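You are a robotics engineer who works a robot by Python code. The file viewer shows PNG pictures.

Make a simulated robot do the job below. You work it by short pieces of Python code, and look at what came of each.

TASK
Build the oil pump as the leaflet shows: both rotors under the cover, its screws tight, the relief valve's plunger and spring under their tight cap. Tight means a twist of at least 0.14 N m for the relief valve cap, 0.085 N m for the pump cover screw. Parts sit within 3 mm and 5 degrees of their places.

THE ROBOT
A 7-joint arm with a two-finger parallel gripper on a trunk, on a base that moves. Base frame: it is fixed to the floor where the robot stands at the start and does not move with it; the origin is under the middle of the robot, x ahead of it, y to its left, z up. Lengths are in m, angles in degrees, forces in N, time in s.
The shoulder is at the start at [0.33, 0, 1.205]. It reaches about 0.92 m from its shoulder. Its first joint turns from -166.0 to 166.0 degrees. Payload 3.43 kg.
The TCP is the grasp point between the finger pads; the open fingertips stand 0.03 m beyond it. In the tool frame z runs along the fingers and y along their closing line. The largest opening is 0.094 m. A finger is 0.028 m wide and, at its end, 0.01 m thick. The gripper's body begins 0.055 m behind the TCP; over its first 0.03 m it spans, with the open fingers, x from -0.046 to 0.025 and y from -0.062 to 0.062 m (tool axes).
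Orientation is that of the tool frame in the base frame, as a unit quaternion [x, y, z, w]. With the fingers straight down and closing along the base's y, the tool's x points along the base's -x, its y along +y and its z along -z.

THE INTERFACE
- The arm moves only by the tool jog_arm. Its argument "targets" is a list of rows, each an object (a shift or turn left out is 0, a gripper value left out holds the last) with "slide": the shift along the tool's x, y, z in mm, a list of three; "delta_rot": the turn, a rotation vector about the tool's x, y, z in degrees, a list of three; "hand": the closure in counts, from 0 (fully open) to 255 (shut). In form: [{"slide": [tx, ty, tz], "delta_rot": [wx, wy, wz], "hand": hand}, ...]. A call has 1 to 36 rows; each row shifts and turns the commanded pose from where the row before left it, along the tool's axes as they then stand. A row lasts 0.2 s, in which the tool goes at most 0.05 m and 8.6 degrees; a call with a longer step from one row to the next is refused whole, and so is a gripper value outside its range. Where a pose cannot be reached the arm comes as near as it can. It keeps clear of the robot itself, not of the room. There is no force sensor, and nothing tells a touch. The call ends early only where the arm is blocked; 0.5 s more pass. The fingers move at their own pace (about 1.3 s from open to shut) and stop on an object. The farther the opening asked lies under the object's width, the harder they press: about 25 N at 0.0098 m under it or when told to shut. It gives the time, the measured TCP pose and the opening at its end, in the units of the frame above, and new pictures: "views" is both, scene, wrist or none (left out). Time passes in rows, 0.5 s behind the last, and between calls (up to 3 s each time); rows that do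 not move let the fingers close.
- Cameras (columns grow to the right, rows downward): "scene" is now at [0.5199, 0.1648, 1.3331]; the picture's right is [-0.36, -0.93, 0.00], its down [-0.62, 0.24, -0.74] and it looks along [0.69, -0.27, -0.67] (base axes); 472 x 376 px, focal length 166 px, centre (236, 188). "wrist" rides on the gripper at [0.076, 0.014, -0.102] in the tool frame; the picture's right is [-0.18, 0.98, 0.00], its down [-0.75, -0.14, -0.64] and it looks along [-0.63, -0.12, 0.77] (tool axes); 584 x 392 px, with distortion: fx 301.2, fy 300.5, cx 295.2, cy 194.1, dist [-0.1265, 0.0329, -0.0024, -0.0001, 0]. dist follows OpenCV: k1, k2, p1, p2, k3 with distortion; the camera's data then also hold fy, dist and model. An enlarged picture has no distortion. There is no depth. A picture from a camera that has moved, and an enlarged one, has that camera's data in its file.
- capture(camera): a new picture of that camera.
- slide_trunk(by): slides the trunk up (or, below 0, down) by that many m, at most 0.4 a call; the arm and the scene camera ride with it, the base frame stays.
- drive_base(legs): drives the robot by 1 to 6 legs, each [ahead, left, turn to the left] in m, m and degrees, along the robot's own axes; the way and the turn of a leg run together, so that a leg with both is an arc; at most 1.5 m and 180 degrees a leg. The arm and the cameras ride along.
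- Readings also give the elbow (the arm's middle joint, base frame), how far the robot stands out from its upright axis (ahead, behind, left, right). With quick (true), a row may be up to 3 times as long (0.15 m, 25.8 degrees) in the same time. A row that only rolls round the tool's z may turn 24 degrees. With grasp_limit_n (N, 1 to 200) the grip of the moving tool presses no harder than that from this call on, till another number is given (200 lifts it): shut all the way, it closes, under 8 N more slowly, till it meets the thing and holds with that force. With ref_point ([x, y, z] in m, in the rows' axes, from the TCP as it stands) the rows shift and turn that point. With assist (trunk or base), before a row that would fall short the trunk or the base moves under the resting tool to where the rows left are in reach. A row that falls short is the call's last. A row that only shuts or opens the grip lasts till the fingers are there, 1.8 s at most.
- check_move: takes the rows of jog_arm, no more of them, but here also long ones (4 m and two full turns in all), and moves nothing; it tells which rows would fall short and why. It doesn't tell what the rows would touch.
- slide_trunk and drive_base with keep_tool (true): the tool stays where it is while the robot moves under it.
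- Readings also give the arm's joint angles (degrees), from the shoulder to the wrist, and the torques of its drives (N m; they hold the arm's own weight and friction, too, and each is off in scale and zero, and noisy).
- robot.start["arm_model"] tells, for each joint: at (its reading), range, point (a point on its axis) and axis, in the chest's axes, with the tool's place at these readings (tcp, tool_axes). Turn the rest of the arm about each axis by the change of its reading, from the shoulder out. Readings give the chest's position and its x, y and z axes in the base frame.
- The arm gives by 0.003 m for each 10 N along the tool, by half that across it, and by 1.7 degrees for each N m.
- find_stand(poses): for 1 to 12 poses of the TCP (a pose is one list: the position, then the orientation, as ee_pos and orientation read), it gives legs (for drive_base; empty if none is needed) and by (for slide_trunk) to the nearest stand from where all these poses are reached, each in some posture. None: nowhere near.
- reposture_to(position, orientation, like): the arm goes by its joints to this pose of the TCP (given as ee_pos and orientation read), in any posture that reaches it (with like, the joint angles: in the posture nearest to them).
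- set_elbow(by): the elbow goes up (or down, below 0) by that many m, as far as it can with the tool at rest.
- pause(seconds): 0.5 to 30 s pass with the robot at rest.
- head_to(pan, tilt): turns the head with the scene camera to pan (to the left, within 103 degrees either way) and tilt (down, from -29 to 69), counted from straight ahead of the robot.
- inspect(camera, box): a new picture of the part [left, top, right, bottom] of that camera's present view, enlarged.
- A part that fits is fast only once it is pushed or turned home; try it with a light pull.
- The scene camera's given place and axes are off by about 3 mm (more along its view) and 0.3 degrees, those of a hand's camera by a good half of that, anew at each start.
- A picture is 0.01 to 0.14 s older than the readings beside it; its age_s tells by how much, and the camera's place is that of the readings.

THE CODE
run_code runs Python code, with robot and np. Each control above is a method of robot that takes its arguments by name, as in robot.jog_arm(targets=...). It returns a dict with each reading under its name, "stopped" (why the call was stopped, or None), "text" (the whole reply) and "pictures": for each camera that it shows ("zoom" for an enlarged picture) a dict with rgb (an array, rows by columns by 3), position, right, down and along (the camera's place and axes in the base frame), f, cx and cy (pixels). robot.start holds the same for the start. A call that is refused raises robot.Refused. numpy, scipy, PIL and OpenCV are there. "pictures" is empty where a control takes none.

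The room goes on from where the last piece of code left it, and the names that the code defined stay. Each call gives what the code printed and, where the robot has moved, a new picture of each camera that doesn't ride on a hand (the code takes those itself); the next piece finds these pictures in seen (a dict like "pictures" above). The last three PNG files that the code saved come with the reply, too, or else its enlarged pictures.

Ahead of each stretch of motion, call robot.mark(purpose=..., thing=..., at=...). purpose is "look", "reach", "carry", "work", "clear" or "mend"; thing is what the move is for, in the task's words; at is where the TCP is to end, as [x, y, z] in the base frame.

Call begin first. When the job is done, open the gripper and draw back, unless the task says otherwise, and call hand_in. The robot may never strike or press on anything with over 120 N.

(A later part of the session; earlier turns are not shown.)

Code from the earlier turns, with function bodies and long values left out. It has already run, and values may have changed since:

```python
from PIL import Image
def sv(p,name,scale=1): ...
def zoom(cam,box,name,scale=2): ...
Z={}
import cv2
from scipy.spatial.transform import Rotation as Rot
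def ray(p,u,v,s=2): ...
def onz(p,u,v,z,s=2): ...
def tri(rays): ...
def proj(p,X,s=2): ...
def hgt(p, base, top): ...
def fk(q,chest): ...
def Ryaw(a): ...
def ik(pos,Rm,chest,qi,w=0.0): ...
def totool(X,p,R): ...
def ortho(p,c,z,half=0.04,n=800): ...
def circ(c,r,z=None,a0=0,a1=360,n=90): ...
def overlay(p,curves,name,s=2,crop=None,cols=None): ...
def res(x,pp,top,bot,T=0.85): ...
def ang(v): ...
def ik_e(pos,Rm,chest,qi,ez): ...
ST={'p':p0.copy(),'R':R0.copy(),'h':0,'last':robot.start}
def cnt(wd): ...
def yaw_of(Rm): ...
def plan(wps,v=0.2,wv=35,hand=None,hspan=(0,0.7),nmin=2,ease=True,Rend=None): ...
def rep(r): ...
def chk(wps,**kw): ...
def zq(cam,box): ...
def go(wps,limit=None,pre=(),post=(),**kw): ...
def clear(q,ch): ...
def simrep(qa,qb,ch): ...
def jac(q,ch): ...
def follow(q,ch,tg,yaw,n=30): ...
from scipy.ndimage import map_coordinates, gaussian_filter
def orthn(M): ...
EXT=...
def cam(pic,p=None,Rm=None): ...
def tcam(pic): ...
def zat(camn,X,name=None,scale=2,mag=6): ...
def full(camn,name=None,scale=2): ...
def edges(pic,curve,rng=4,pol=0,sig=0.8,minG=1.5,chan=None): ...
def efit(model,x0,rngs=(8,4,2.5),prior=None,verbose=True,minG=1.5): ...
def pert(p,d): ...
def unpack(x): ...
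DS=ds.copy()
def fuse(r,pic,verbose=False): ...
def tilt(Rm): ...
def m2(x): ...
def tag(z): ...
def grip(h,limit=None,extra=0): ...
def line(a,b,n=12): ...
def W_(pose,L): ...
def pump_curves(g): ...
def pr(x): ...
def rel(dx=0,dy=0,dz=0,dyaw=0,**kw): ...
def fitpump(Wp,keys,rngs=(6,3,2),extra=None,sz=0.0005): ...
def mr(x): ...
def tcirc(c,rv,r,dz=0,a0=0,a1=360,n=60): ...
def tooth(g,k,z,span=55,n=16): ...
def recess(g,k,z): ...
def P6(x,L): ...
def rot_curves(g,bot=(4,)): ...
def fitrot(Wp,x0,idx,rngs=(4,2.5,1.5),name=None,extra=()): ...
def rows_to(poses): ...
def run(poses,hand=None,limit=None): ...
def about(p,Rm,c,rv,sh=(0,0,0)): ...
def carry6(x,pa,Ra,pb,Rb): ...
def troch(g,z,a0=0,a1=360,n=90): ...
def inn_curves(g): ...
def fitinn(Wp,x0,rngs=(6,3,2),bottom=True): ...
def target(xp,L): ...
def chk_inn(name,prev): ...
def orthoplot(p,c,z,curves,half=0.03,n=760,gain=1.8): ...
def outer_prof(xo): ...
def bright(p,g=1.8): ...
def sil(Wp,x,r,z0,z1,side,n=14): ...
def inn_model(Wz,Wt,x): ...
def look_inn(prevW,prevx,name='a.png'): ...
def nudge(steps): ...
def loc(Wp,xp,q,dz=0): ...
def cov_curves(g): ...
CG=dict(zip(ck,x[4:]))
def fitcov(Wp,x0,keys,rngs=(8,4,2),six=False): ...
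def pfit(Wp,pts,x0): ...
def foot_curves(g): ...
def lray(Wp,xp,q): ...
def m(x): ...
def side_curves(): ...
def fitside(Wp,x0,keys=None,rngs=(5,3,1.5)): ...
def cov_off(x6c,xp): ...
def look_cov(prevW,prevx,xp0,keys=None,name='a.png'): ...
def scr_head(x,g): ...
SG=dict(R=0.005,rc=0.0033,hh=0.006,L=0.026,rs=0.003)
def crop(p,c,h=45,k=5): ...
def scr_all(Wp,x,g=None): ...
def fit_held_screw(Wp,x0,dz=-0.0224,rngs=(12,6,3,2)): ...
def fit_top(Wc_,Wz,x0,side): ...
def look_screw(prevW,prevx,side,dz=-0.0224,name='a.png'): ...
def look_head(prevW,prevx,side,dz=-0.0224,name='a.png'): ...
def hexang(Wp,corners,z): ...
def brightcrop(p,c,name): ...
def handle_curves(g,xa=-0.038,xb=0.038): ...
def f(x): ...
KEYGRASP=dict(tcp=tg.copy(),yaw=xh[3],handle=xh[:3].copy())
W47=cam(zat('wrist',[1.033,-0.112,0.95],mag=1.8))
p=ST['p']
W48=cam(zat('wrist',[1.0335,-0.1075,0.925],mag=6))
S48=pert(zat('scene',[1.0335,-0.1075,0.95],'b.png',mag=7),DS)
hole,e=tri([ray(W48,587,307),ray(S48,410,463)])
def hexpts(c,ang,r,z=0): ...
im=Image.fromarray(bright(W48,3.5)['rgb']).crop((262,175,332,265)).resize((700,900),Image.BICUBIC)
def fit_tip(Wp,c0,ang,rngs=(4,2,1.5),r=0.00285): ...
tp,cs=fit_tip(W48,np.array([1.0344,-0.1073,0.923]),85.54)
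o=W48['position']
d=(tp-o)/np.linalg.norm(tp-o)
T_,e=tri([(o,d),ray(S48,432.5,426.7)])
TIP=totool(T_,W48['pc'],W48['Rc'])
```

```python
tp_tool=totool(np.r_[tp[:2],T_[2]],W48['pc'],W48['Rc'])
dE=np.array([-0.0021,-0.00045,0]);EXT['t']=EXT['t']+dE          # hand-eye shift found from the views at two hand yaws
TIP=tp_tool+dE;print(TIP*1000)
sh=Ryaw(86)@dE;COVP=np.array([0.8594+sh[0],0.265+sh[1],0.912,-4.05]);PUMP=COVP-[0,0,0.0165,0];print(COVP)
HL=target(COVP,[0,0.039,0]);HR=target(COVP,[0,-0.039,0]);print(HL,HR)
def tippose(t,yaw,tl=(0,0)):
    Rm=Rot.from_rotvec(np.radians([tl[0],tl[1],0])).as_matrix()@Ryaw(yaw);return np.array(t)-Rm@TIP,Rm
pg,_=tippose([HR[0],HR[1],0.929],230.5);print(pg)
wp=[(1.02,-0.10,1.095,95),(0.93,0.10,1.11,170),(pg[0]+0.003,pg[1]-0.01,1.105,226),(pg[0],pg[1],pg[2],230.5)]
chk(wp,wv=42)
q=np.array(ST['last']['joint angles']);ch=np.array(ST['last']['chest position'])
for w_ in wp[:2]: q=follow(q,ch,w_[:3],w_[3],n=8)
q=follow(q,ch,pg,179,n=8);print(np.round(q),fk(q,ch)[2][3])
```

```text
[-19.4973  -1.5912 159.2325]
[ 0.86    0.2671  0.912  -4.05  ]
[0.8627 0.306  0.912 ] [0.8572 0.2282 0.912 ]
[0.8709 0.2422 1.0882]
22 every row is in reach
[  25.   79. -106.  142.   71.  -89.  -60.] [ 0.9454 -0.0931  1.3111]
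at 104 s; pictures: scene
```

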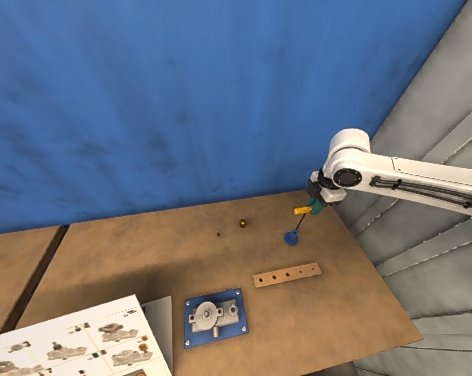

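```python
robot.mark(purpose="carry", thing="hex key", at=[float(a) for a in pg])
r=go(wp,v=0.18,wv=42)
W49=cam(zat('wrist',[HR[0],HR[1],0.922],mag=6));W49c=cam(zat('wrist',[0.859,0.25,0.912],'b.png',mag=2.5));print(W49['pc'],tilt(W49['Rc']),(W49['pc']-ST['p'])*1000)
t0=W49['pc']+W49['Rc']@TIP;print('tip',t0)
overlay(bright(W49,1.8),[hexpts(t0,yaw_of(W49['Rc']),0.00285),hexpts([HR[0],HR[1],0.922],50.5,0.003),circ([HR[0],HR[1],0.9215],0.005,n=30)],'a.png')
print(r['text'])
```

```text
t 108.8 stop None pos [0.8707 0.2423 1.088 ] err mm [-0.17  0.11 -0.23] rot err [ 0.    0.   -0.09] yaw -129.59 grip 0.0153
  q [23.1, 84.5, -108.7, 142.7, 71.8, -83.1, -109.4] tau [-1.16, 15.9, 7.85, 2.96, -1.26, 0.26, 0.17] elbow [0.953, -0.0862, 1.3427] chest [0.6017, 0.0262, 1.3902]
[0.871  0.2421 1.0883] [-0.0136  0.0657 -0.    ] [ 0.0848 -0.1184  0.0525]
tip [0.8571 0.228  0.9291]
clock: 108.8
ee_pos: [0.8707, 0.2423, 1.088]
orientation: [0.905, 0.426, 0.0, 0.0]
grip_width: 0.0153
joint angles: [23.1, 84.5, -108.7, 142.7, 71.8, -83.1, -109.4]
joint torques: [-1.16, 15.9, 7.85, 2.96, -1.26, 0.26, 0.17]
elbow: [0.953, -0.0862, 1.3427]
joints allow a turn about the tool's z of: [290.0, -70.0]
trunk travel left (down, up): [-0.587, 0.023]
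robot x, y, heading: [0.2691, 0.0287, -0.4]
stands out: [0.76, 0.45, 0.304, 0.301]
chest position: [0.6017, 0.0262, 1.3902]
chest axes: [[1.0, -0.0092, -0.0001], [0.0092, 1.0, 0.0], [0.0001, 0.0, 1.0]]
head pan, tilt: [-14.0, 47.9]
at 109 s; pictures: scene, b.png, a.png
```

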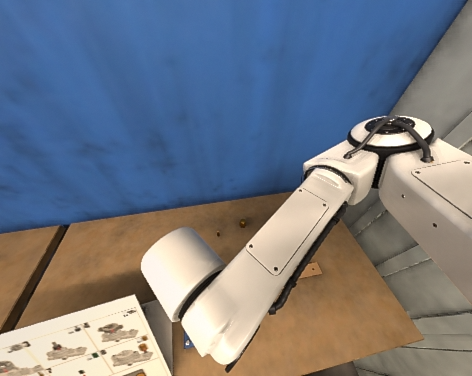

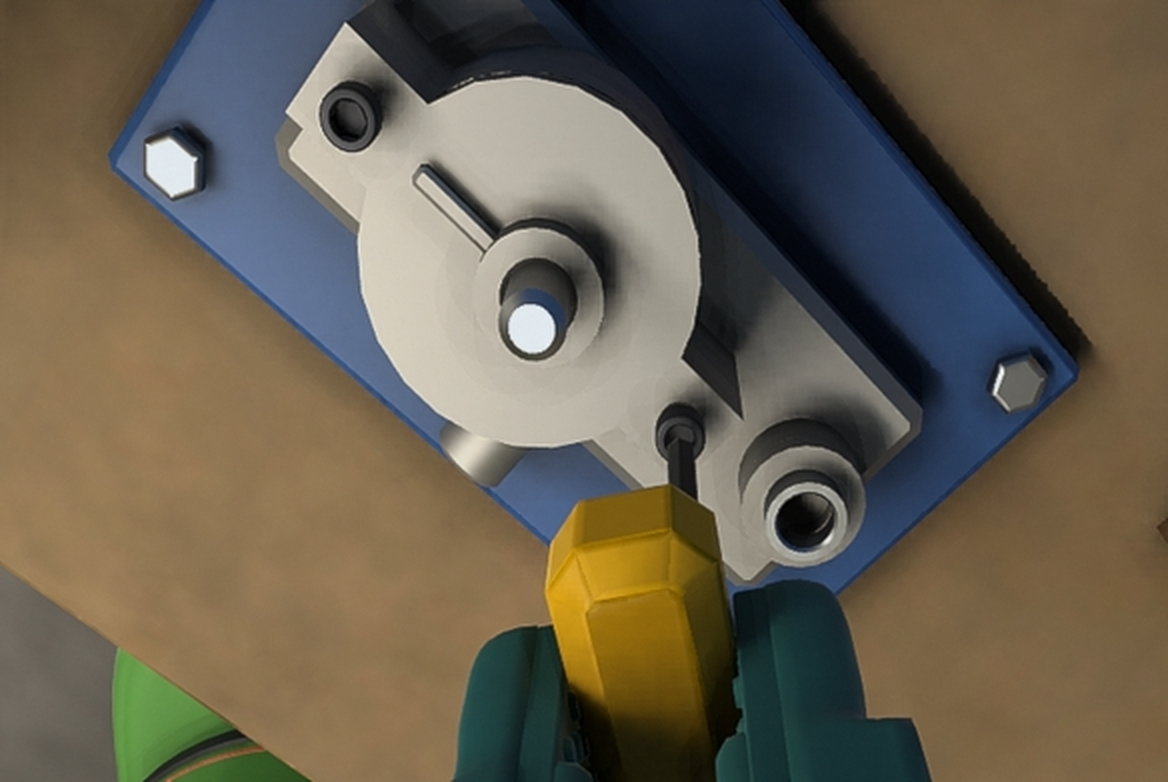

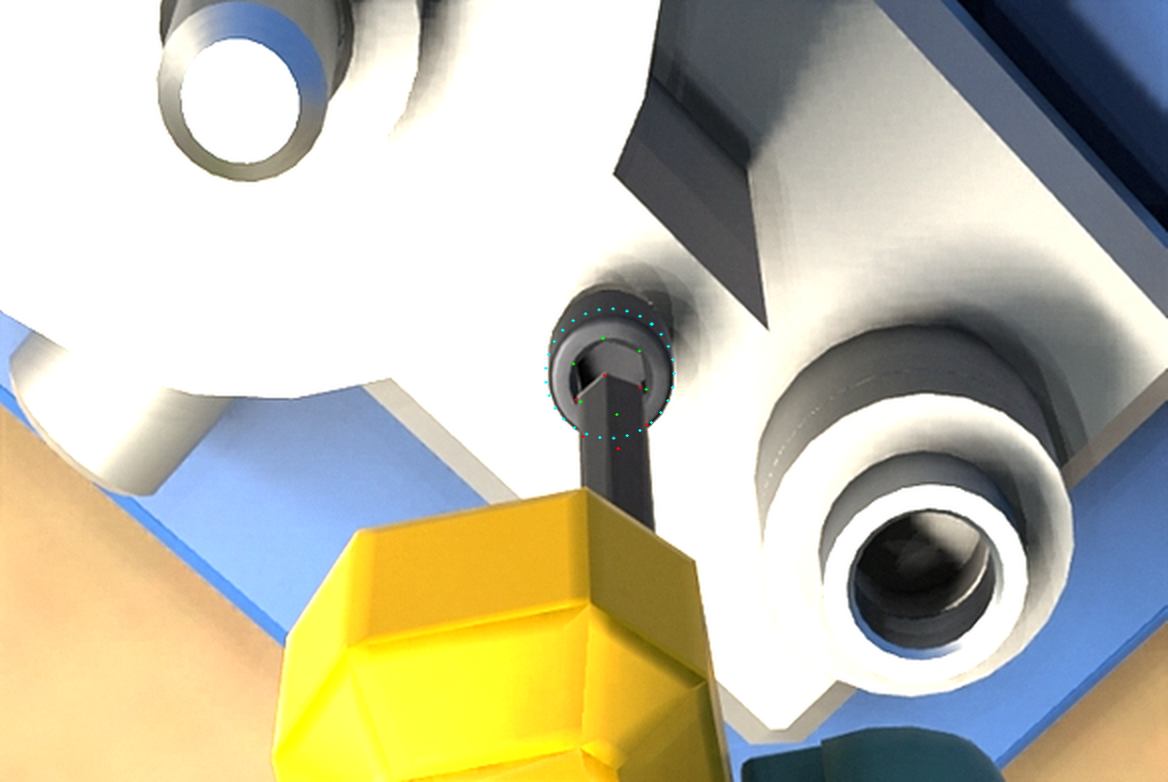

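```python
def look_key(side,hz,name='a.png',fit=True):
    H=HL if side=='L' else HR
    Wp=cam(zat('wrist',[H[0],H[1],0.92],mag=6));y=yaw_of(Wp['Rc']);B=bright(Wp,1.8)
    t0=Wp['pc']+Wp['Rc']@TIP
    def cur(x): return [circ([x[0],x[1],hz-0.0005],0.00497,a0=y+70,a1=y+110,n=10),circ([x[0],x[1],hz-0.0005],0.00497,a0=y+235,a1=y+285,n=10),circ([x[0],x[1],hz-0.0005],0.00497,a0=y+145,a1=y+205,n=14),circ([x[0],x[1],hz],0.0033,a0=y+110,a1=y+240,n=18)]
    best=None
    for dx in (-0.0007,0,0.0007):
      for dy in (-0.0007,0,0.0007):
        x=efit(lambda x:[(B,c) for c in cur(x)],H[:2]+[dx,dy],rngs=(3,2),minG=0.5,verbose=False)
        sc=0
        for c in cur(x):
            e,n,ok=edges(B,c,2,minG=0.5);sc+=np.sum(np.where(ok,np.minimum(np.abs(((proj(B,c,1)-e)*n).sum(1)),1.0),1.0))
        if best is None or sc<best[0]: best=(sc,x)
    x=best[1]
    print('pose',Wp['pc'],'tilt',tilt(Wp['Rc']),'err',((Wp['pc']-ST['p'])*1000).round(2),'yaw',round(y,2))
    print('head',x,'score',round(best[0],1),'tip',t0,'head-tip mm',(np.r_[x,hz]-t0)*1000)
    im=np.array(Image.fromarray(B['rgb']).resize((584*5,392*5),Image.BICUBIC))
    for cu,col in [(np.vstack(cur(x)),(0,255,255)),(hexpts(t0,y,0.00285),(255,0,0))]:
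        for u,v in proj(B,cu,5): cv2.circle(im,(int(u),int(v)),2,col,-1)
    u,v=proj(B,np.r_[x,hz],5)[0].astype(int);Image.fromarray(im[max(v-380,0):v+330,max(u-450,0):u+450]).save(name)
    return Wp,np.r_[x,hz],t0
W49,hd,t0=look_key('R',0.922)
d=(hd-t0)*1000
r=nudge([[d[0]*a,d[1]*a,-6*b] for a,b in ((0.5,0.15),(1,0.45),(1,0.8),(1,1))])
W50,hd,t0=look_key('R',0.922,'b.png')
```

```text
pose [0.871  0.2421 1.0883] tilt [-0.0136  0.0657 -0.    ] err [ 0.08 -0.12  0.05] yaw -129.54
head [0.8571 0.2278] score 27.7 tip [0.8571 0.228  0.9291] head-tip mm [-0.0587 -0.1798 -7.0715]
t 109.8 stop None pos [0.871  0.2423 1.0832] err mm [0.19 0.29 0.97] rot err [ 0.05  0.15 -0.09] yaw -129.59 grip 0.0153
  q [23.1, 84.1, -109.4, 142.4, 71.0, -83.0, -109.5] tau [-0.94, 14.59, 8.01, 2.89, -1.35, 0.27, 0.01] elbow [0.9521, -0.089, 1.3409] chest [0.6017, 0.0262, 1.3902]
pose [0.8708 0.2422 1.083 ] tilt [ 0.0868  0.1382 -0.    ] err [-0.06  0.17  0.77] yaw -129.61
head [0.8568 0.2286] score 37.1 tip [0.8567 0.2284 0.9238] head-tip mm [ 0.0936  0.1696 -1.7857]
at 110 s; pictures: scene, a.png, b.png
```

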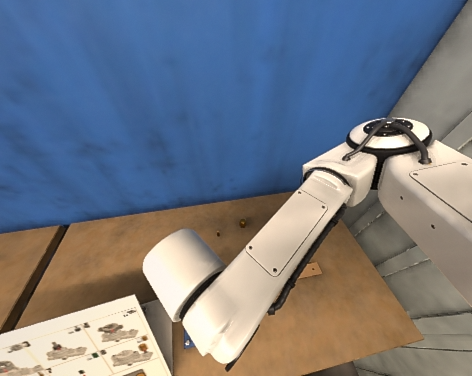

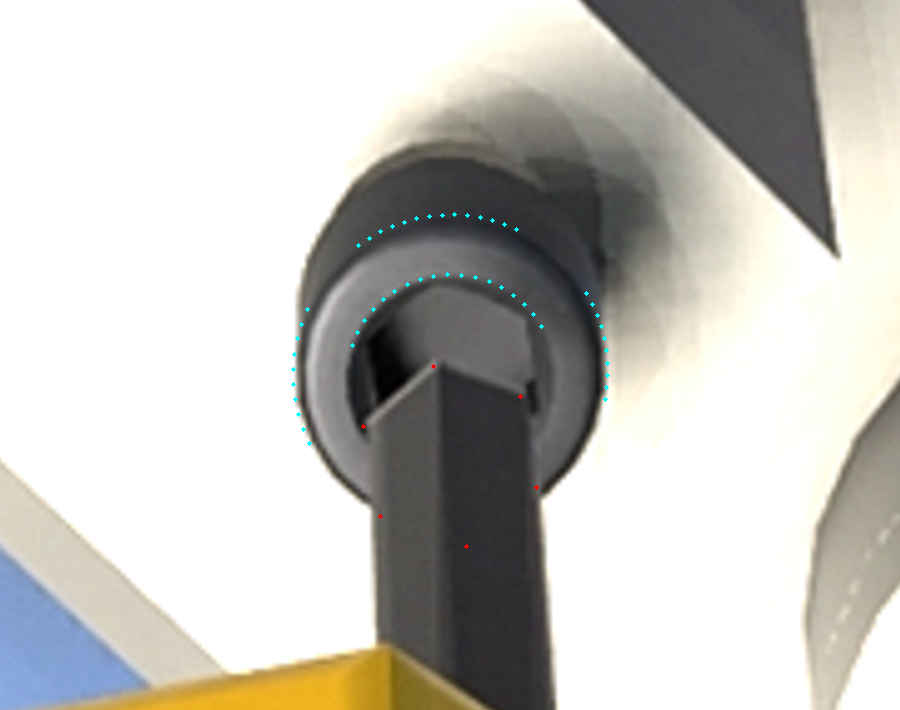

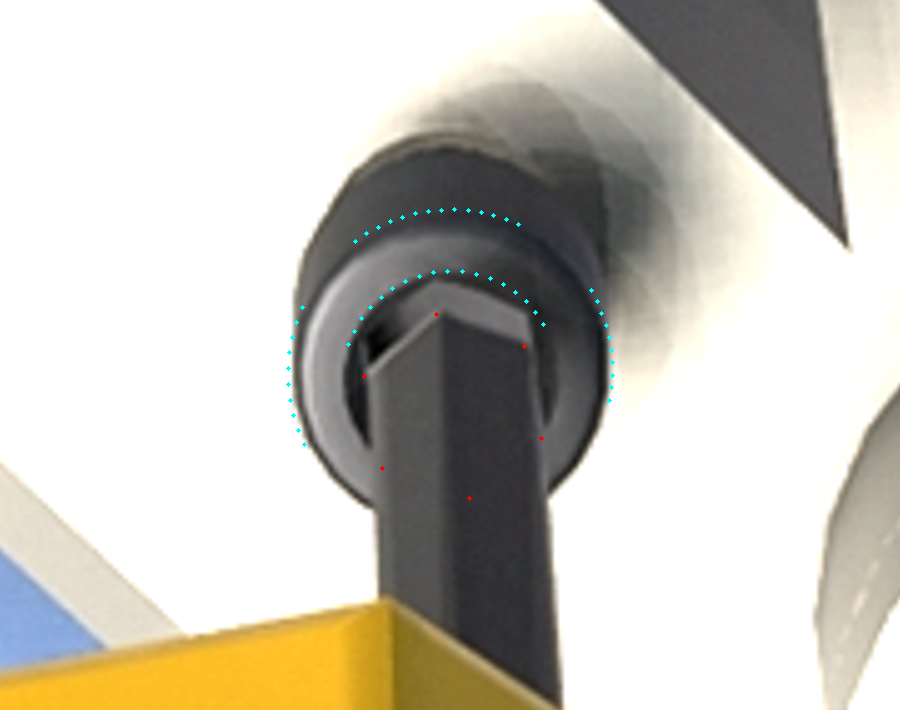

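```python
robot.mark(purpose="work", thing="pump cover screw", at=[float(ST['p'][0]),float(ST['p'][1]),1.077])
r=nudge([[0,0.1,-0.8],[0,0.15,-2],[0,0.15,-3.4],[0,0.15,-4.6],[0,0.15,-5.4]])
W51,hd,t0=look_key('R',0.922,'a.png')
```

```text
t 110.9 stop None pos [0.8704 0.244  1.0792] err mm [-0.41  1.84  2.37] rot err [ 0.1   0.05 -0.09] yaw -129.59 grip 0.0153
  q [22.9, 83.7, -109.9, 142.1, 70.3, -82.8, -109.4] tau [0.0, 14.44, 6.22, 2.97, -1.07, 0.22, 0.04] elbow [0.9515, -0.0874, 1.3363] chest [0.6016, 0.0262, 1.3903]
pose [0.87   0.2437 1.0797] tilt [0.1224 0.104  0.    ] err [-0.78  1.59  2.85] yaw -129.61
head [0.8566 0.2285] score 31.6 tip [0.8561 0.2301 0.9204] head-tip mm [ 0.4841 -1.5854  1.5555]
at 111 s; pictures: scene, a.png
```

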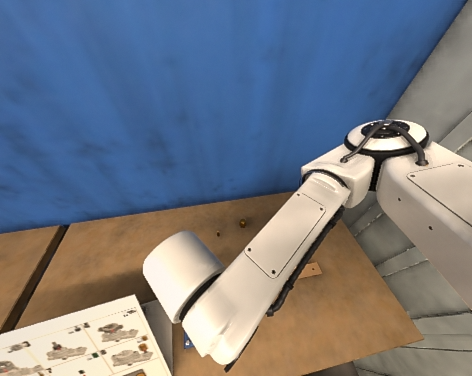

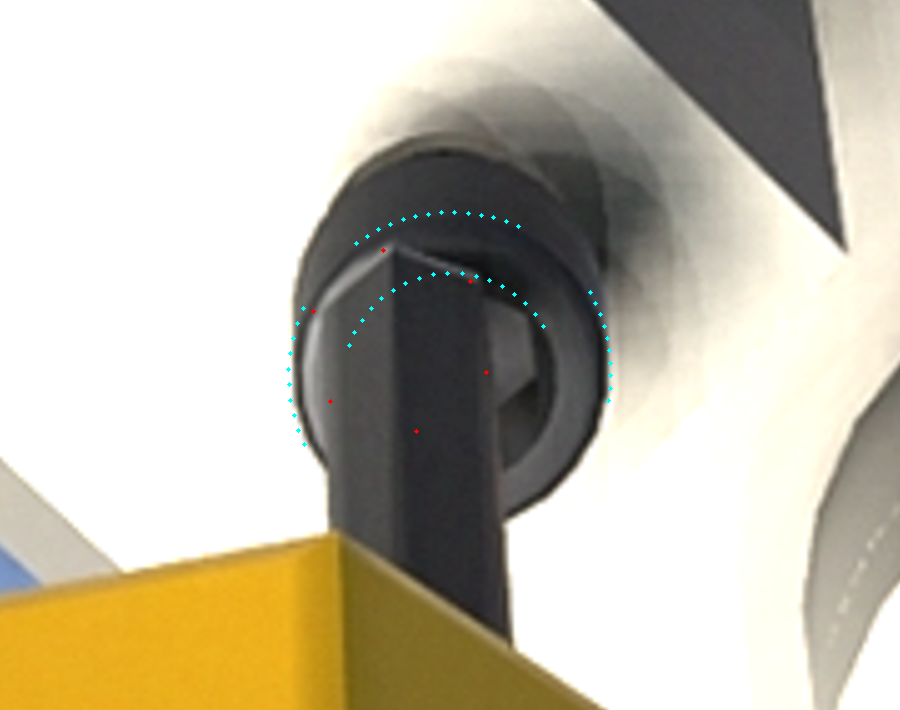

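```python
robot.mark(purpose="mend", thing="hex key", at=[float(ST['p'][0]),float(ST['p'][1]),1.077])
r=nudge([[0,-0.1,1.0],[0,-0.4,1.6],[0,-0.8,1.6],[0.05,-1.1,1.4]])
HZ={'R':0.9206,'L':0.9206}
W52,hd,t0=look_key('R',HZ['R'],'a.png')
```

```text
t 111.8 stop None pos [0.8704 0.2436 1.0792] err mm [-0.46  2.54  0.97] rot err [-0.05  0.1  -0.09] yaw -129.59 grip 0.0153
  q [22.9, 83.7, -109.9, 142.1, 70.5, -82.9, -109.4] tau [-0.22, 15.03, 6.48, 2.14, -1.28, 0.36, 0.04] elbow [0.9515, -0.0874, 1.3363] chest [0.6016, 0.0262, 1.3903]
pose [0.8704 0.2434 1.0794] tilt [-0.0399  0.139  -0.0001] err [-0.48  2.33  1.15] yaw -129.63
head [0.8566 0.2282] score 35.3 tip [0.8563 0.2293 0.9202] head-tip mm [ 0.2246 -1.0952  0.4103]
at 112 s; pictures: scene, a.png
```

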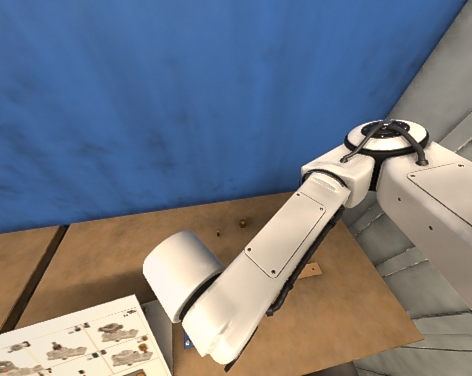

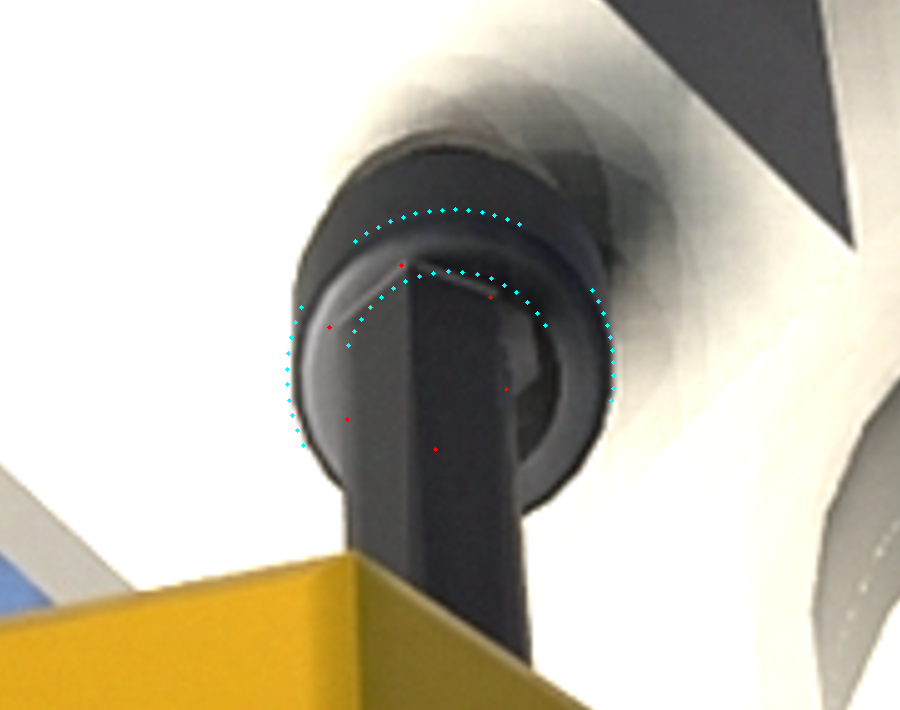

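```python
Wp,hd,tp=look_key('R',0.9206,'a.png')
sv(Wp,'b.png',2)
```

```text
pose [0.8704 0.2434 1.0794] tilt [-0.0399  0.139  -0.0001] err [-0.48  2.33  1.15] yaw -129.63
head [0.8566 0.2282] score 34.0 tip [0.8563 0.2293 0.9202] head-tip mm [ 0.2334 -1.0652  0.4103]
at 112 s; pictures: a.png, b.png
```

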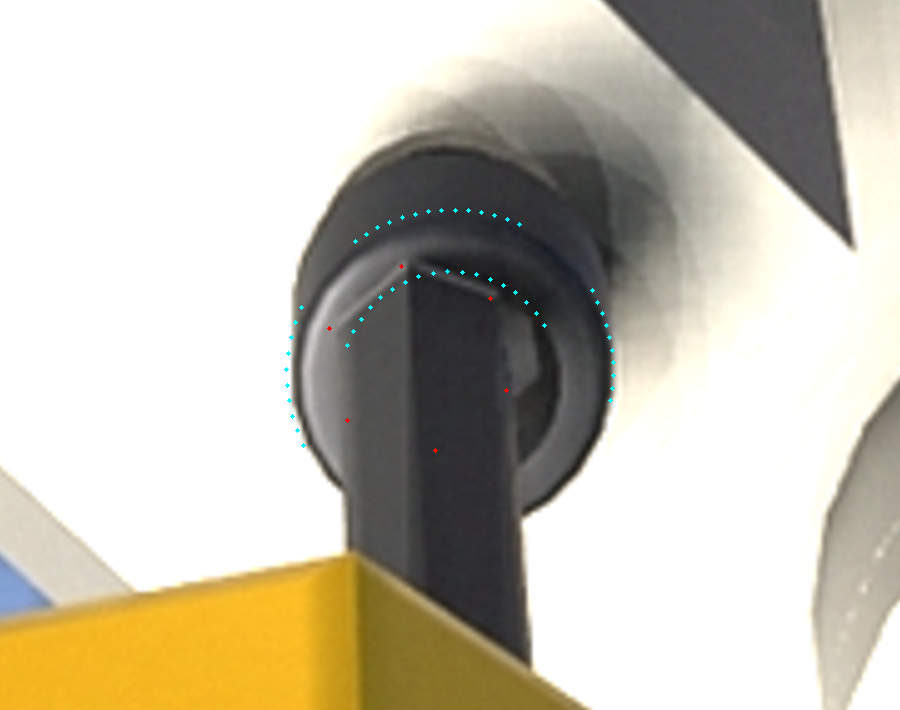

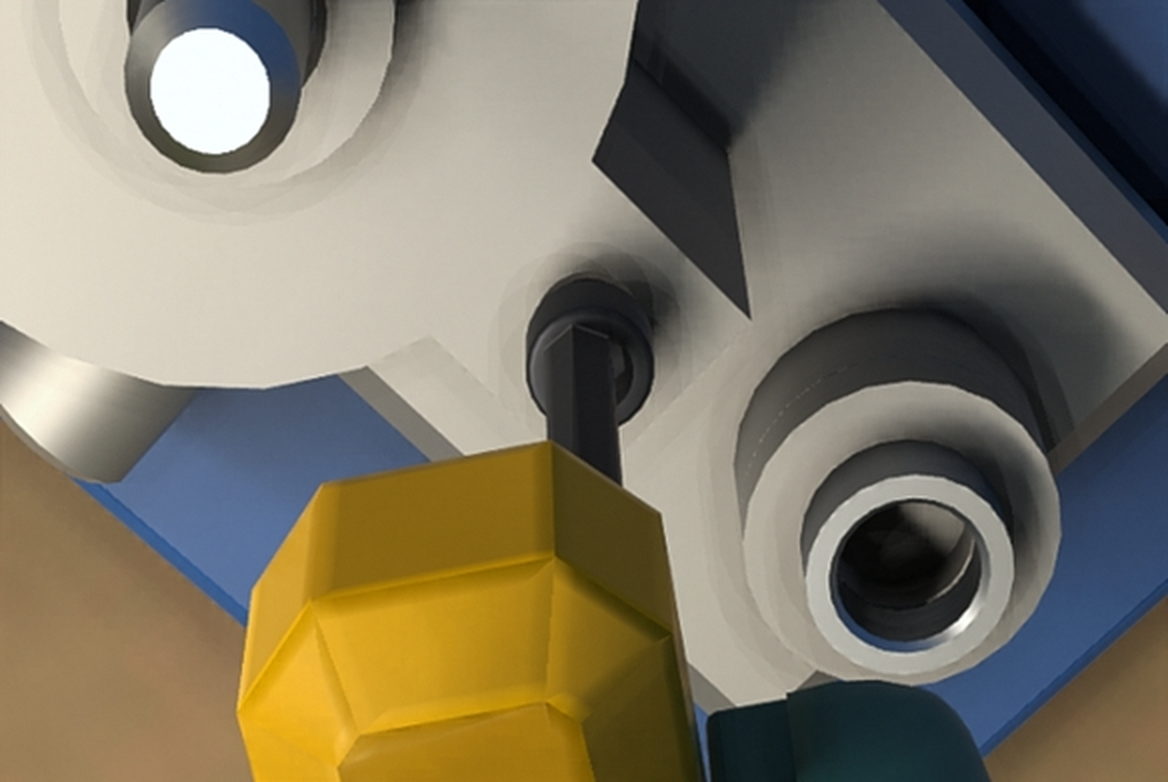

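```python
robot.mark(purpose='work',thing='hex key into the right cover screw',at=[0.8707,0.2423,1.076])
r=nudge([[0.1,-0.5,0],[0.2,-1.1,0]])
Wp,hd,tp=look_key('R',0.9206,'a.png')
```

```text
t 112.4 stop None pos [0.8699 0.2408 1.0782] err mm [-1.16  0.84 -0.03] rot err [ 0.26  0.25 -0.19] yaw -129.69 grip 0.0153
  q [23.5, 83.6, -110.1, 142.2, 70.3, -82.6, -109.8] tau [-0.03, 15.22, 6.85, 2.77, -1.42, 0.01, -0.06] elbow [0.9517, -0.0891, 1.3371] chest [0.6016, 0.0262, 1.3902]
pose [0.8704 0.2409 1.0785] tilt [0.2731 0.3122 0.    ] err [-0.69  0.97  0.24] yaw -129.68
head [0.856 0.228] score 29.1 tip [0.8558 0.2277 0.9192] head-tip mm [0.1984 0.3418 1.351 ]
at 112 s; pictures: scene, a.png
```

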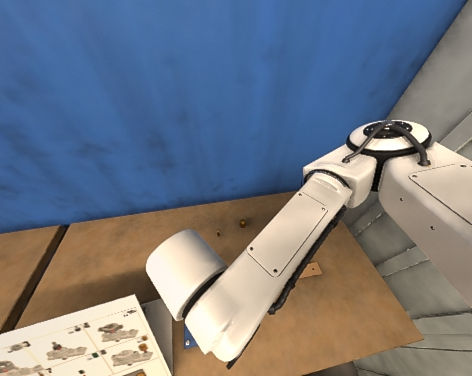

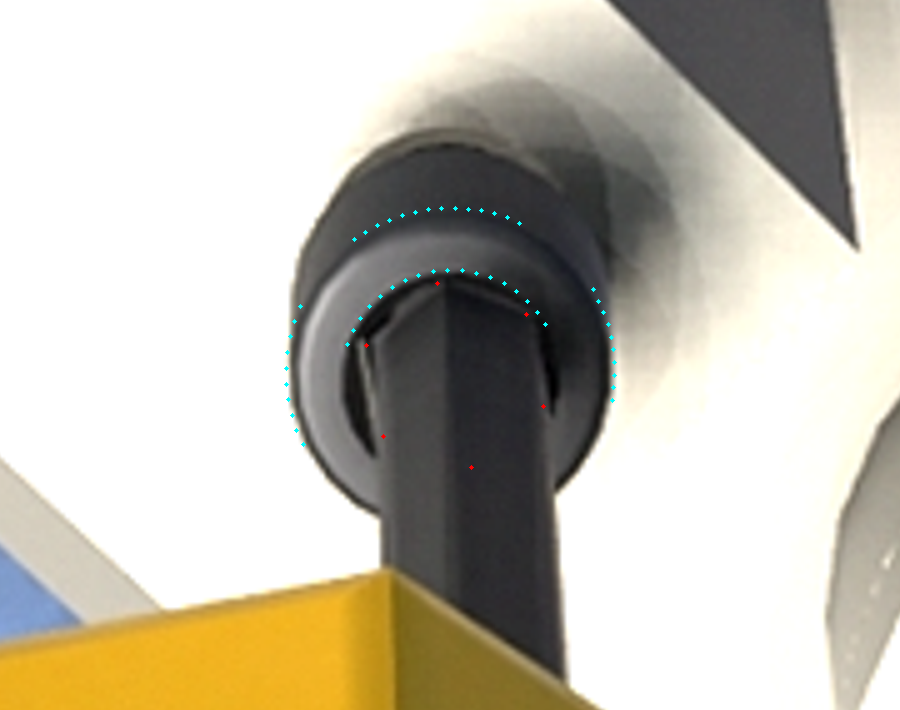

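```python
print('cmd tip',ST['p']+ST['R']@TIP)
SR=np.array([0.8564,0.2281])
t=ST['p']+ST['R']@TIP
ps=[tippose([t[0]+(SR[0]-t[0])*k,t[1]+(SR[1]-t[1])*k,t[2]-dz],230.5) for k,dz in [(0.4,0.001),(0.8,0.002),(1,0.003)]]
r=run(ps)
Wp,hd,tp=look_key('R',0.9206,'a.png')
```

```text
cmd tip [0.8574 0.2259 0.919 ]
t 113.1 stop None pos [0.8699 0.2412 1.0769] err mm [-0.13 -0.93  1.67] rot err [-0.05  0.1  -0.09] yaw -129.59 grip 0.0153
  q [23.2, 83.4, -110.6, 142.2, 69.5, -82.8, -109.4] tau [-0.94, 15.12, 6.88, 3.25, -1.34, 0.2, 0.12] elbow [0.9521, -0.0883, 1.3377] chest [0.6017, 0.0261, 1.3902]
pose [0.8698 0.2412 1.0765] tilt [0.0269 0.0191 0.    ] err [-0.26 -0.95  1.23] yaw -129.62
head [0.8566 0.2275] score 24.1 tip [0.8561 0.2273 0.9172] head-tip mm [0.5651 0.2715 3.3758]
at 113 s; pictures: scene, a.png
```

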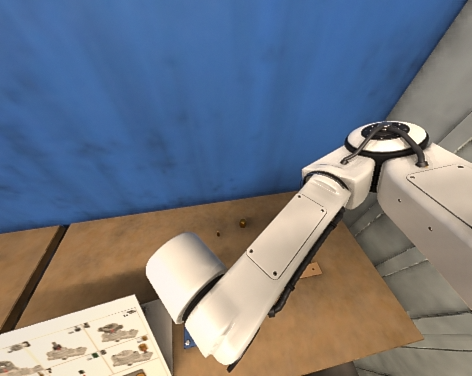

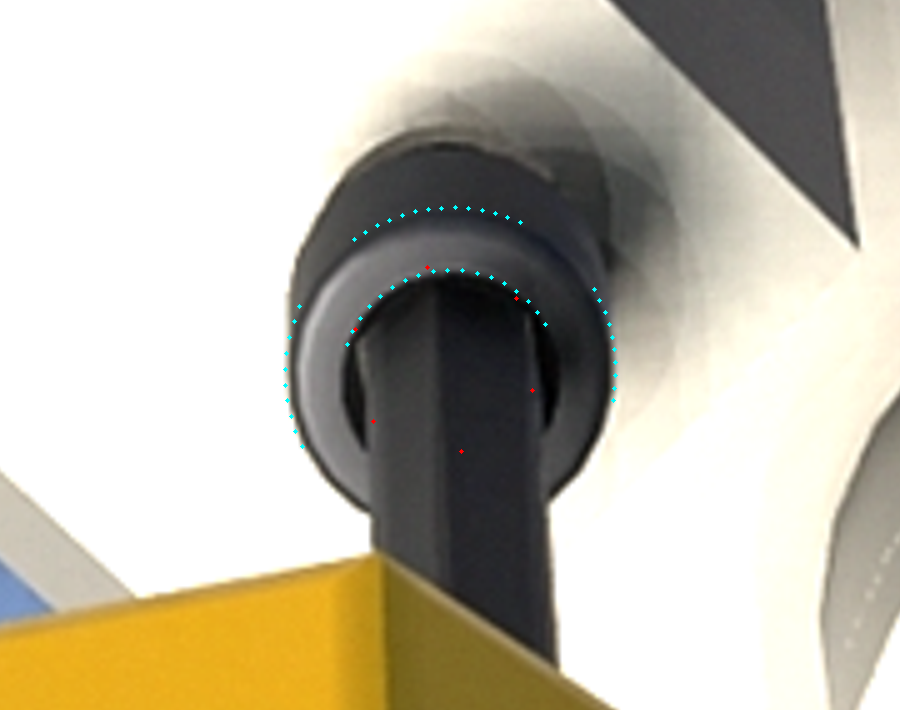

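```python
def turnposes(c,z0,z1,y0,y1,step=8.4):
    n=int(np.ceil(abs(y1-y0)/step));return [tippose([c[0],c[1],z0+(z1-z0)*k/n],y0+(y1-y0)*k/n) for k in range(1,n+1)]
ps=turnposes(SR,0.916,0.9135,230.5,-46)
rows,_,_=rows_to(ps)
print(len(rows),robot.check_move(targets=rows)['text'])
try:
    print(robot.check_move(targets=[{'delta_rot':[0,0,20]}]*13,ref_point=[float(a) for a in TIP])['text'])
except Exception as e: print(e)
print(SG)
```

```text
33 would fall short: row 20 (row 20: joint 4, 6 at its end (1 is at the shoulder); short by 0.004 m and 6.0 degrees; another posture of the arm reaches the last pose; with assist the robot looks for a place from which the rows are in reach)
would fall short: row 8, 9, 10, 11 (row 8: joint 4, 6 at its end (1 is at the shoulder); short by 0.004 m and 4.0 degrees; another posture of the arm reaches the last pose; with assist the robot looks for a place from which the rows are in reach)
{'R': 0.00497, 'rc': 0.0033, 'hh': 0.006, 'L': 0.024, 'rs': 0.003}
at 113 s; pictures: scene
```

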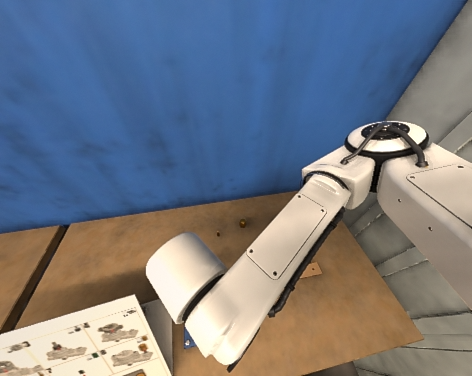

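```python
robot.mark(purpose='work',thing='right pump cover screw: turn clockwise with the hex key',at=[float(a) for a in tippose([*SR,0.9155],110.5)[0]])
r=run(turnposes(SR,0.916,0.9152,230.5,110.5))
Wp,hd,tp=look_key('R',0.920,'a.png')
sv(Wp,'b.png',2)
print([ (j['range']) for j in robot.start['arm_model']['joints']] if 'joints' in robot.start['arm_model'] else robot.start['arm_model'])
```

```text
t 116.6 stop None pos [0.8617 0.209  1.0753] err mm [-0.04 -0.28  0.87] rot err [ 0.31 -0.36  0.02] yaw 110.52 grip 0.0153
  q [32.5, 69.5, -107.4, 146.4, 64.0, -97.7, 4.3] tau [-1.4, 13.16, 5.33, 3.9, -0.29, 0.1, 0.04] elbow [0.9061, -0.1315, 1.2489] chest [0.6013, 0.0274, 1.3912]
pose [0.862  0.2096 1.0752] tilt [ 0.2905 -0.3178 -0.0006] err [0.3  0.36 0.81] yaw 110.45
head [0.8576 0.2289] score 27.3 tip [0.8576 0.2293 0.9161] head-tip mm [-0.031  -0.3385  3.9189]
{'at': [-106.95, 92.31, 63.8, 101.14, -97.95, -115.16, 3.47], 'range': [[-164.0, 164.0], [-66.0, 124.0], [-147.0, 147.0], [2.0, 147.0], [-164.0, 164.0], [-115.0, 115.0], [-172.0, 172.0]], 'point': [[-0.0001, -0.0001, 0.1001], [-0.0001, -0.0001, 0.0001], [-0.0325, 0.1063, 0.0046], [-0.0758, 0.3637, 0.0317], [0.0149, 0.4064, 0.0811], [0.221, 0.3543, 0.1762], [0.2209, 0.3543, 0.1062]], 'axis': [[0.0001, 0.0001, -1.0], [0.9565, 0.2916, 0.0001], [-0.2914, 0.9558, 0.0404], [0.4117, 0.1635, -0.8965], [0.9035, 0.0553, 0.425], [0.061, -0.9981, 0.0002], [-0.0002, -0.0003, -1.0]], 'slides': [False, False, False, False, False, False, False], 'tcp': [0.2209, 0.3543, -0.0288], 'tool_axes': [[-1.0, -0.0004, 0.0002], [-0.0004, 1.0, -0.0003], [-0.0002, -0.0003, -1.0]]}
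at 117 s; pictures: scene, a.png, b.png
```

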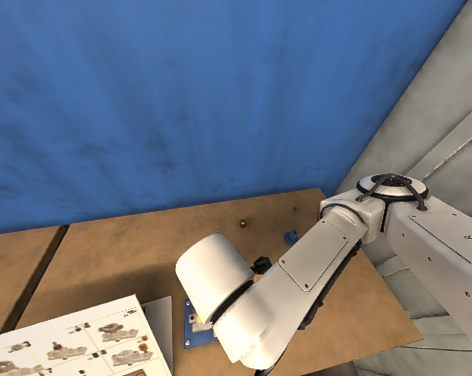

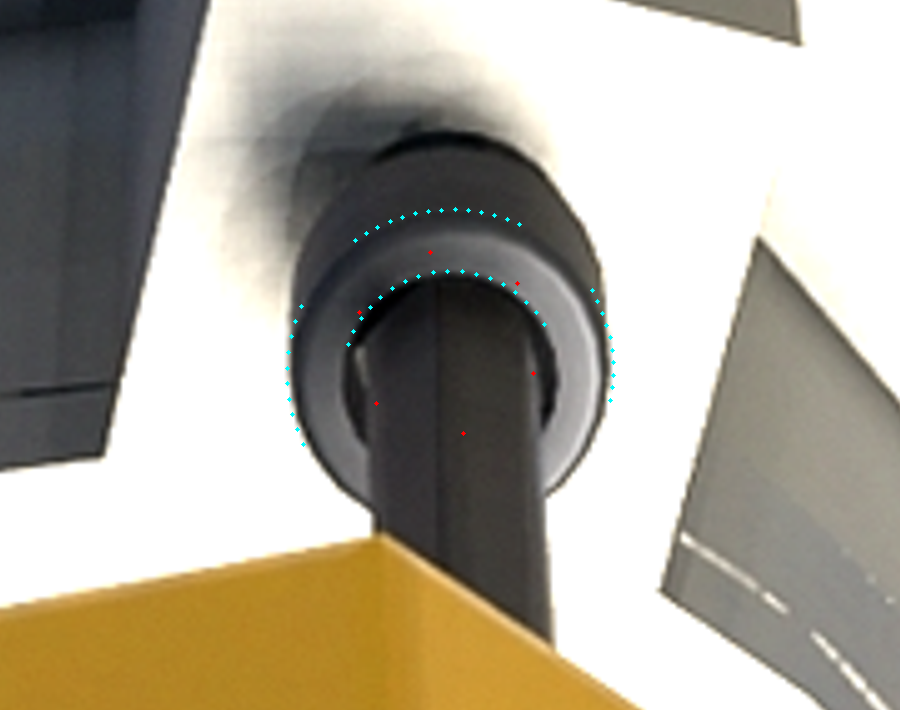

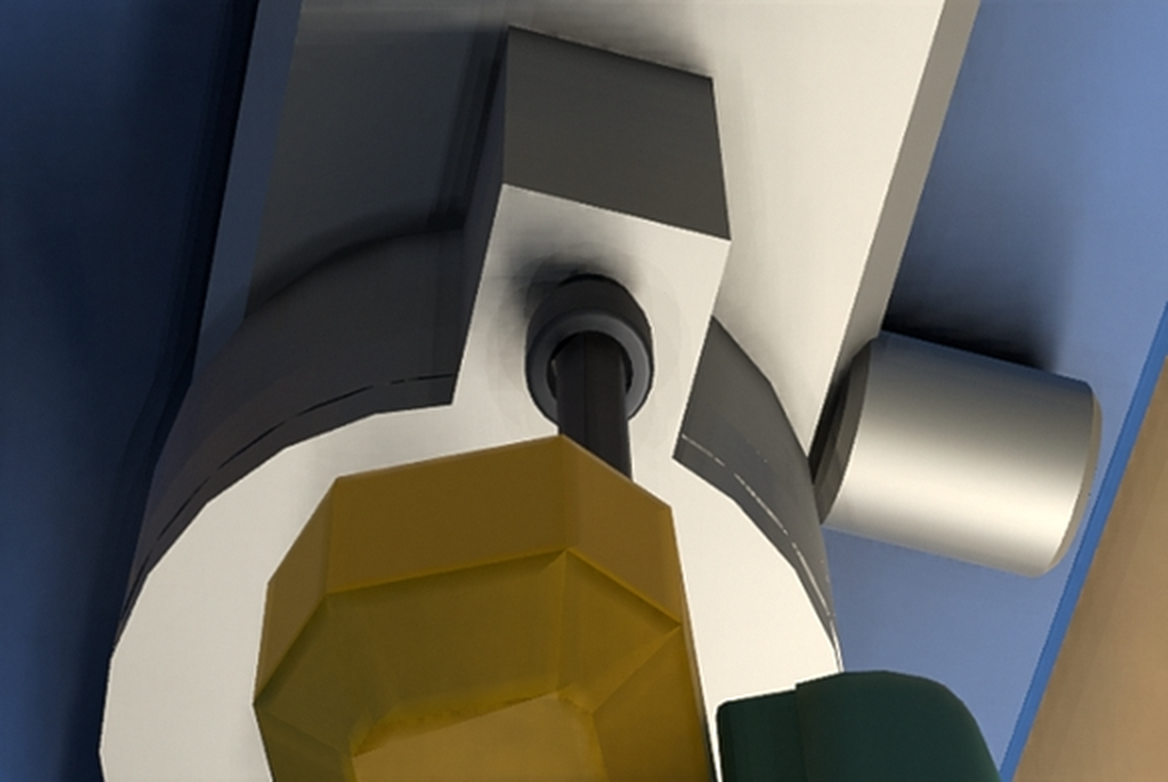

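```python
def headfit(Wp,side,hz0=0.008,name='a.png',keys=None,verbose=True):
    cc=cov_curves(CG);y=yaw_of(Wp['Rc']);B=bright(Wp,1.8);sg=1 if side=='L' else -1
    keys=keys or (['eLn','eLe','eLf'] if side=='L' else ['eRn','eRe','eRf'])
    x=efit(lambda x:[(Wp,W_([x[0],x[1],COVP[2],x[2]],cc[k])) for k in keys],[COVP[0],COVP[1],COVP[3]],rngs=(8,4,2),verbose=verbose,prior=lambda x:[(x[2]-COVP[3])*3])
    P=[x[0],x[1],COVP[2],x[2]];H=target(P,[0,sg*0.039,0])
    def cur(h):
        c=[H[0]+h[1]*-np.sin(np.radians(y)),H[1]+h[1]*np.cos(np.radians(y))]
        return [circ([*c,H[2]+h[0]-0.0005],0.00497,a0=y+70,a1=y+110,n=10),circ([*c,H[2]+h[0]-0.0005],0.00497,a0=y+250,a1=y+285,n=10),circ([*c,H[2]+h[0]],0.0033,a0=y+110,a1=y+240,n=18),circ([*c,H[2]+h[0]-0.006],0.0046,a0=y+150,a1=y+210,n=14)]
    best=None
    for dz in (-0.002,-0.001,0,0.001):
        h=efit(lambda h:[(B,c) for c in cur(h)],[hz0+dz,0],rngs=(3,2),minG=0.5,verbose=False);sc=0
        for c in cur(h):
            e,n,ok=edges(B,c,2,minG=0.5);sc+=np.sum(np.where(ok,np.minimum(np.abs(((proj(B,c,1)-e)*n).sum(1)),1.0),1.0))
        if best is None or sc<best[0]: best=(sc,h)
    h=best[1];t0=Wp['pc']+Wp['Rc']@TIP
    print('cover shift mm',((x[:2]-COVP[:2])*1000).round(2),'yaw',round(x[2],2),'hole',H,'head top above cover mm',round(h[0]*1000,2),'side off',round(h[1]*1000,2),'score',round(best[0],1),'tip z',round(t0[2],4))
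    overlay(B,[W_(P,cc[k]) for k in keys]+cur(h),name,s=3,crop=(450,0,1350,900))
    return P,h
P_,h_=headfit(Wp,'R')
```

```text
res [(12, 0.01), (12, 0.01), (12, 0.01)]
cover shift mm [0.5  0.15] yaw -4.07 hole [0.8577 0.2283 0.912 ] head top above cover mm 7.35 side off 0.02 score 30.7 tip z 0.9161
at 117 s; pictures: a.png
```

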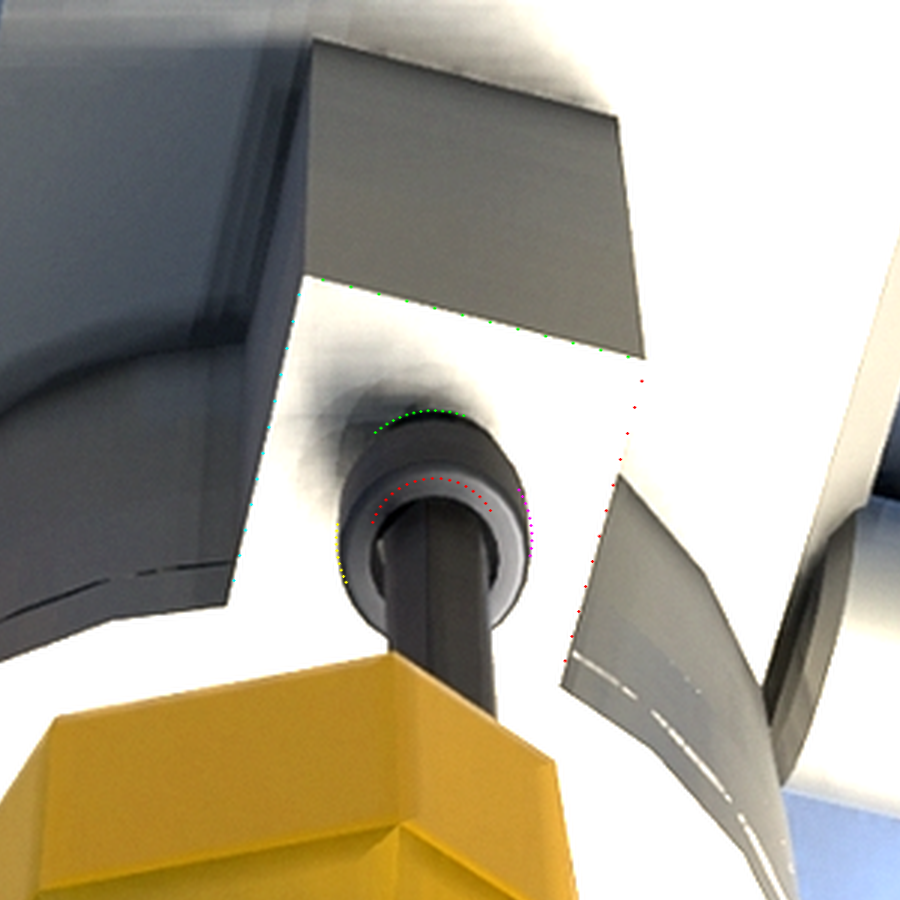

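```python
Z['scrR_110']=Wp
def gapmeas(Wp,side,hz=0.0098,name=None):
    """head top height from countersink arc + sides relative to ear edges"""
    cc=cov_curves(CG);y=yaw_of(Wp['Rc']);B=bright(Wp,1.8);sg=1 if side=='L' else -1
    keys=(['eLn','eLe','eLf'] if side=='L' else ['eRn','eRe','eRf'])
    x=efit(lambda x:[(Wp,W_([x[0],x[1],COVP[2],x[2]],cc[k])) for k in keys],[COVP[0],COVP[1],COVP[3]],rngs=(10,4,2),verbose=True,prior=lambda x:[(x[2]-COVP[3])*3],minG=0.8)
    P=[x[0],x[1],COVP[2],x[2]];H=target(P,[0,sg*0.039,0])
    def cur(h):
        c=[H[0]+h[1]*-np.sin(np.radians(y)),H[1]+h[1]*np.cos(np.radians(y))]
        return [circ([*c,H[2]+h[0]-0.0005],0.00497,a0=y+70,a1=y+110,n=10),circ([*c,H[2]+h[0]-0.0005],0.00497,a0=y+250,a1=y+285,n=10),circ([*c,H[2]+h[0]],0.0033,a0=y+120,a1=y+240,n=24)]
    best=None
    for dz in (-0.004,-0.003,-0.002,-0.001,0,0.001):
        h=efit(lambda h:[(B,c) for c in cur(h)],[hz+dz,0],rngs=(3,2),minG=0.5,verbose=False);sc=0
        for c in cur(h):
            e,n,ok=edges(B,c,2,minG=0.5);sc+=np.sum(np.where(ok,np.minimum(np.abs(((proj(B,c,1)-e)*n).sum(1)),1.0),1.0))
        g_=B['rgb'].mean(2);uv1=proj(B,circ([H[0],H[1],H[2]+h[0]],0.0030,a0=y+130,a1=y+230,n=12),1);uv2=proj(B,circ([H[0],H[1],H[2]+h[0]],0.0037,a0=y+130,a1=y+230,n=12),1)
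        con=np.mean(map_coordinates(g_,[uv2[:,1]-.5,uv2[:,0]-.5],order=1)-map_coordinates(g_,[uv1[:,1]-.5,uv1[:,0]-.5],order=1))
        sc-=0.3*np.clip(con,-30,40)
        if best is None or sc<best[0]: best=(sc,h)
    h=best[1];t0=Wp['pc']+Wp['Rc']@TIP
    print('hole',H,'head top above cover mm',round(h[0]*1000,2),'side off',round(h[1]*1000,2),'score',round(best[0],1),'tip',t0,'yaw',round(y,2),'pose err',((Wp['pc']-Wp['cmd'])*1000).round(2))
    if name: overlay(B,[W_(P,cc[k]) for k in keys]+cur(h)+[circ(H,0.004,a0=y+150,a1=y+210,n=8)],name,s=3,crop=(450,150,1350,900))
    return H,h[0]
gapmeas(Wp,'R',name='b.png')
robot.mark(purpose='work',thing='right pump cover screw: shift the stand for the turn',at=[float(a) for a in ST['p']])
r=robot.drive_base(legs=[[0,-0.08,0]],keep_tool=True)
print(r['text']);rep(r)
Wp=cam(zat('wrist',[HR[0],HR[1],0.92],mag=6));gapmeas(Wp,'R',name='a.png')
```

```text
res [(12, 0.01), (12, 0.01), (12, 0.01)]
hole [0.8577 0.2283 0.912 ] head top above cover mm 9.79 side off 0.07 score 6.4 tip [0.8576 0.2293 0.9161] yaw 110.45 pose err [0.3  0.36 0.81]
clock: 118.7
ee_pos: [0.8627, 0.209, 1.0754]
orientation: [0.82, -0.572, 0.0, -0.003]
grip_width: 0.0153
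joint angles: [17.7, 68.1, -101.6, 137.2, 66.4, -98.2, 9.1]
joint torques: [-1.22, 13.19, 5.93, 3.92, -0.56, 0.26, 0.03]
elbow: [0.9366, -0.1259, 1.2442]
trunk travel left (down, up): [-0.587, 0.023]
robot x, y, heading: [0.2759, -0.0487, -0.8]
stands out: [0.749, 0.45, 0.323, 0.323]
chest position: [0.6006, -0.053, 1.3917]
chest axes: [[1.0, -0.0087, -0.0001], [0.0087, 1.0, 0.0004], [0.0001, -0.0004, 1.0]]
head pan, tilt: [-14.0, 47.9]
t 118.7 stop None pos [0.8627 0.209  1.0754] err mm [ 0.96 -0.28  0.97] rot err [ 0.28 -0.2  -0.3 ] yaw 110.2 grip 0.0153
  q [17.7, 68.1, -101.6, 137.2, 66.4, -98.2, 9.1] tau [-1.22, 13.19, 5.93, 3.92, -0.56, 0.26, 0.03] elbow [0.9366, -0.1259, 1.2442] chest [0.6006, -0.053, 1.3917]
  res [(12, 0.2), (12, 0.01), (12, 0.2)]
hole [0.8581 0.2293 0.912 ] head top above cover mm 9.81 side off 0.06 score 5.4 tip [0.8576 0.2298 0.9164] yaw 110.31 pose err [0.66 0.62 1.1 ]
at 119 s; pictures: scene, b.png, a.png
```

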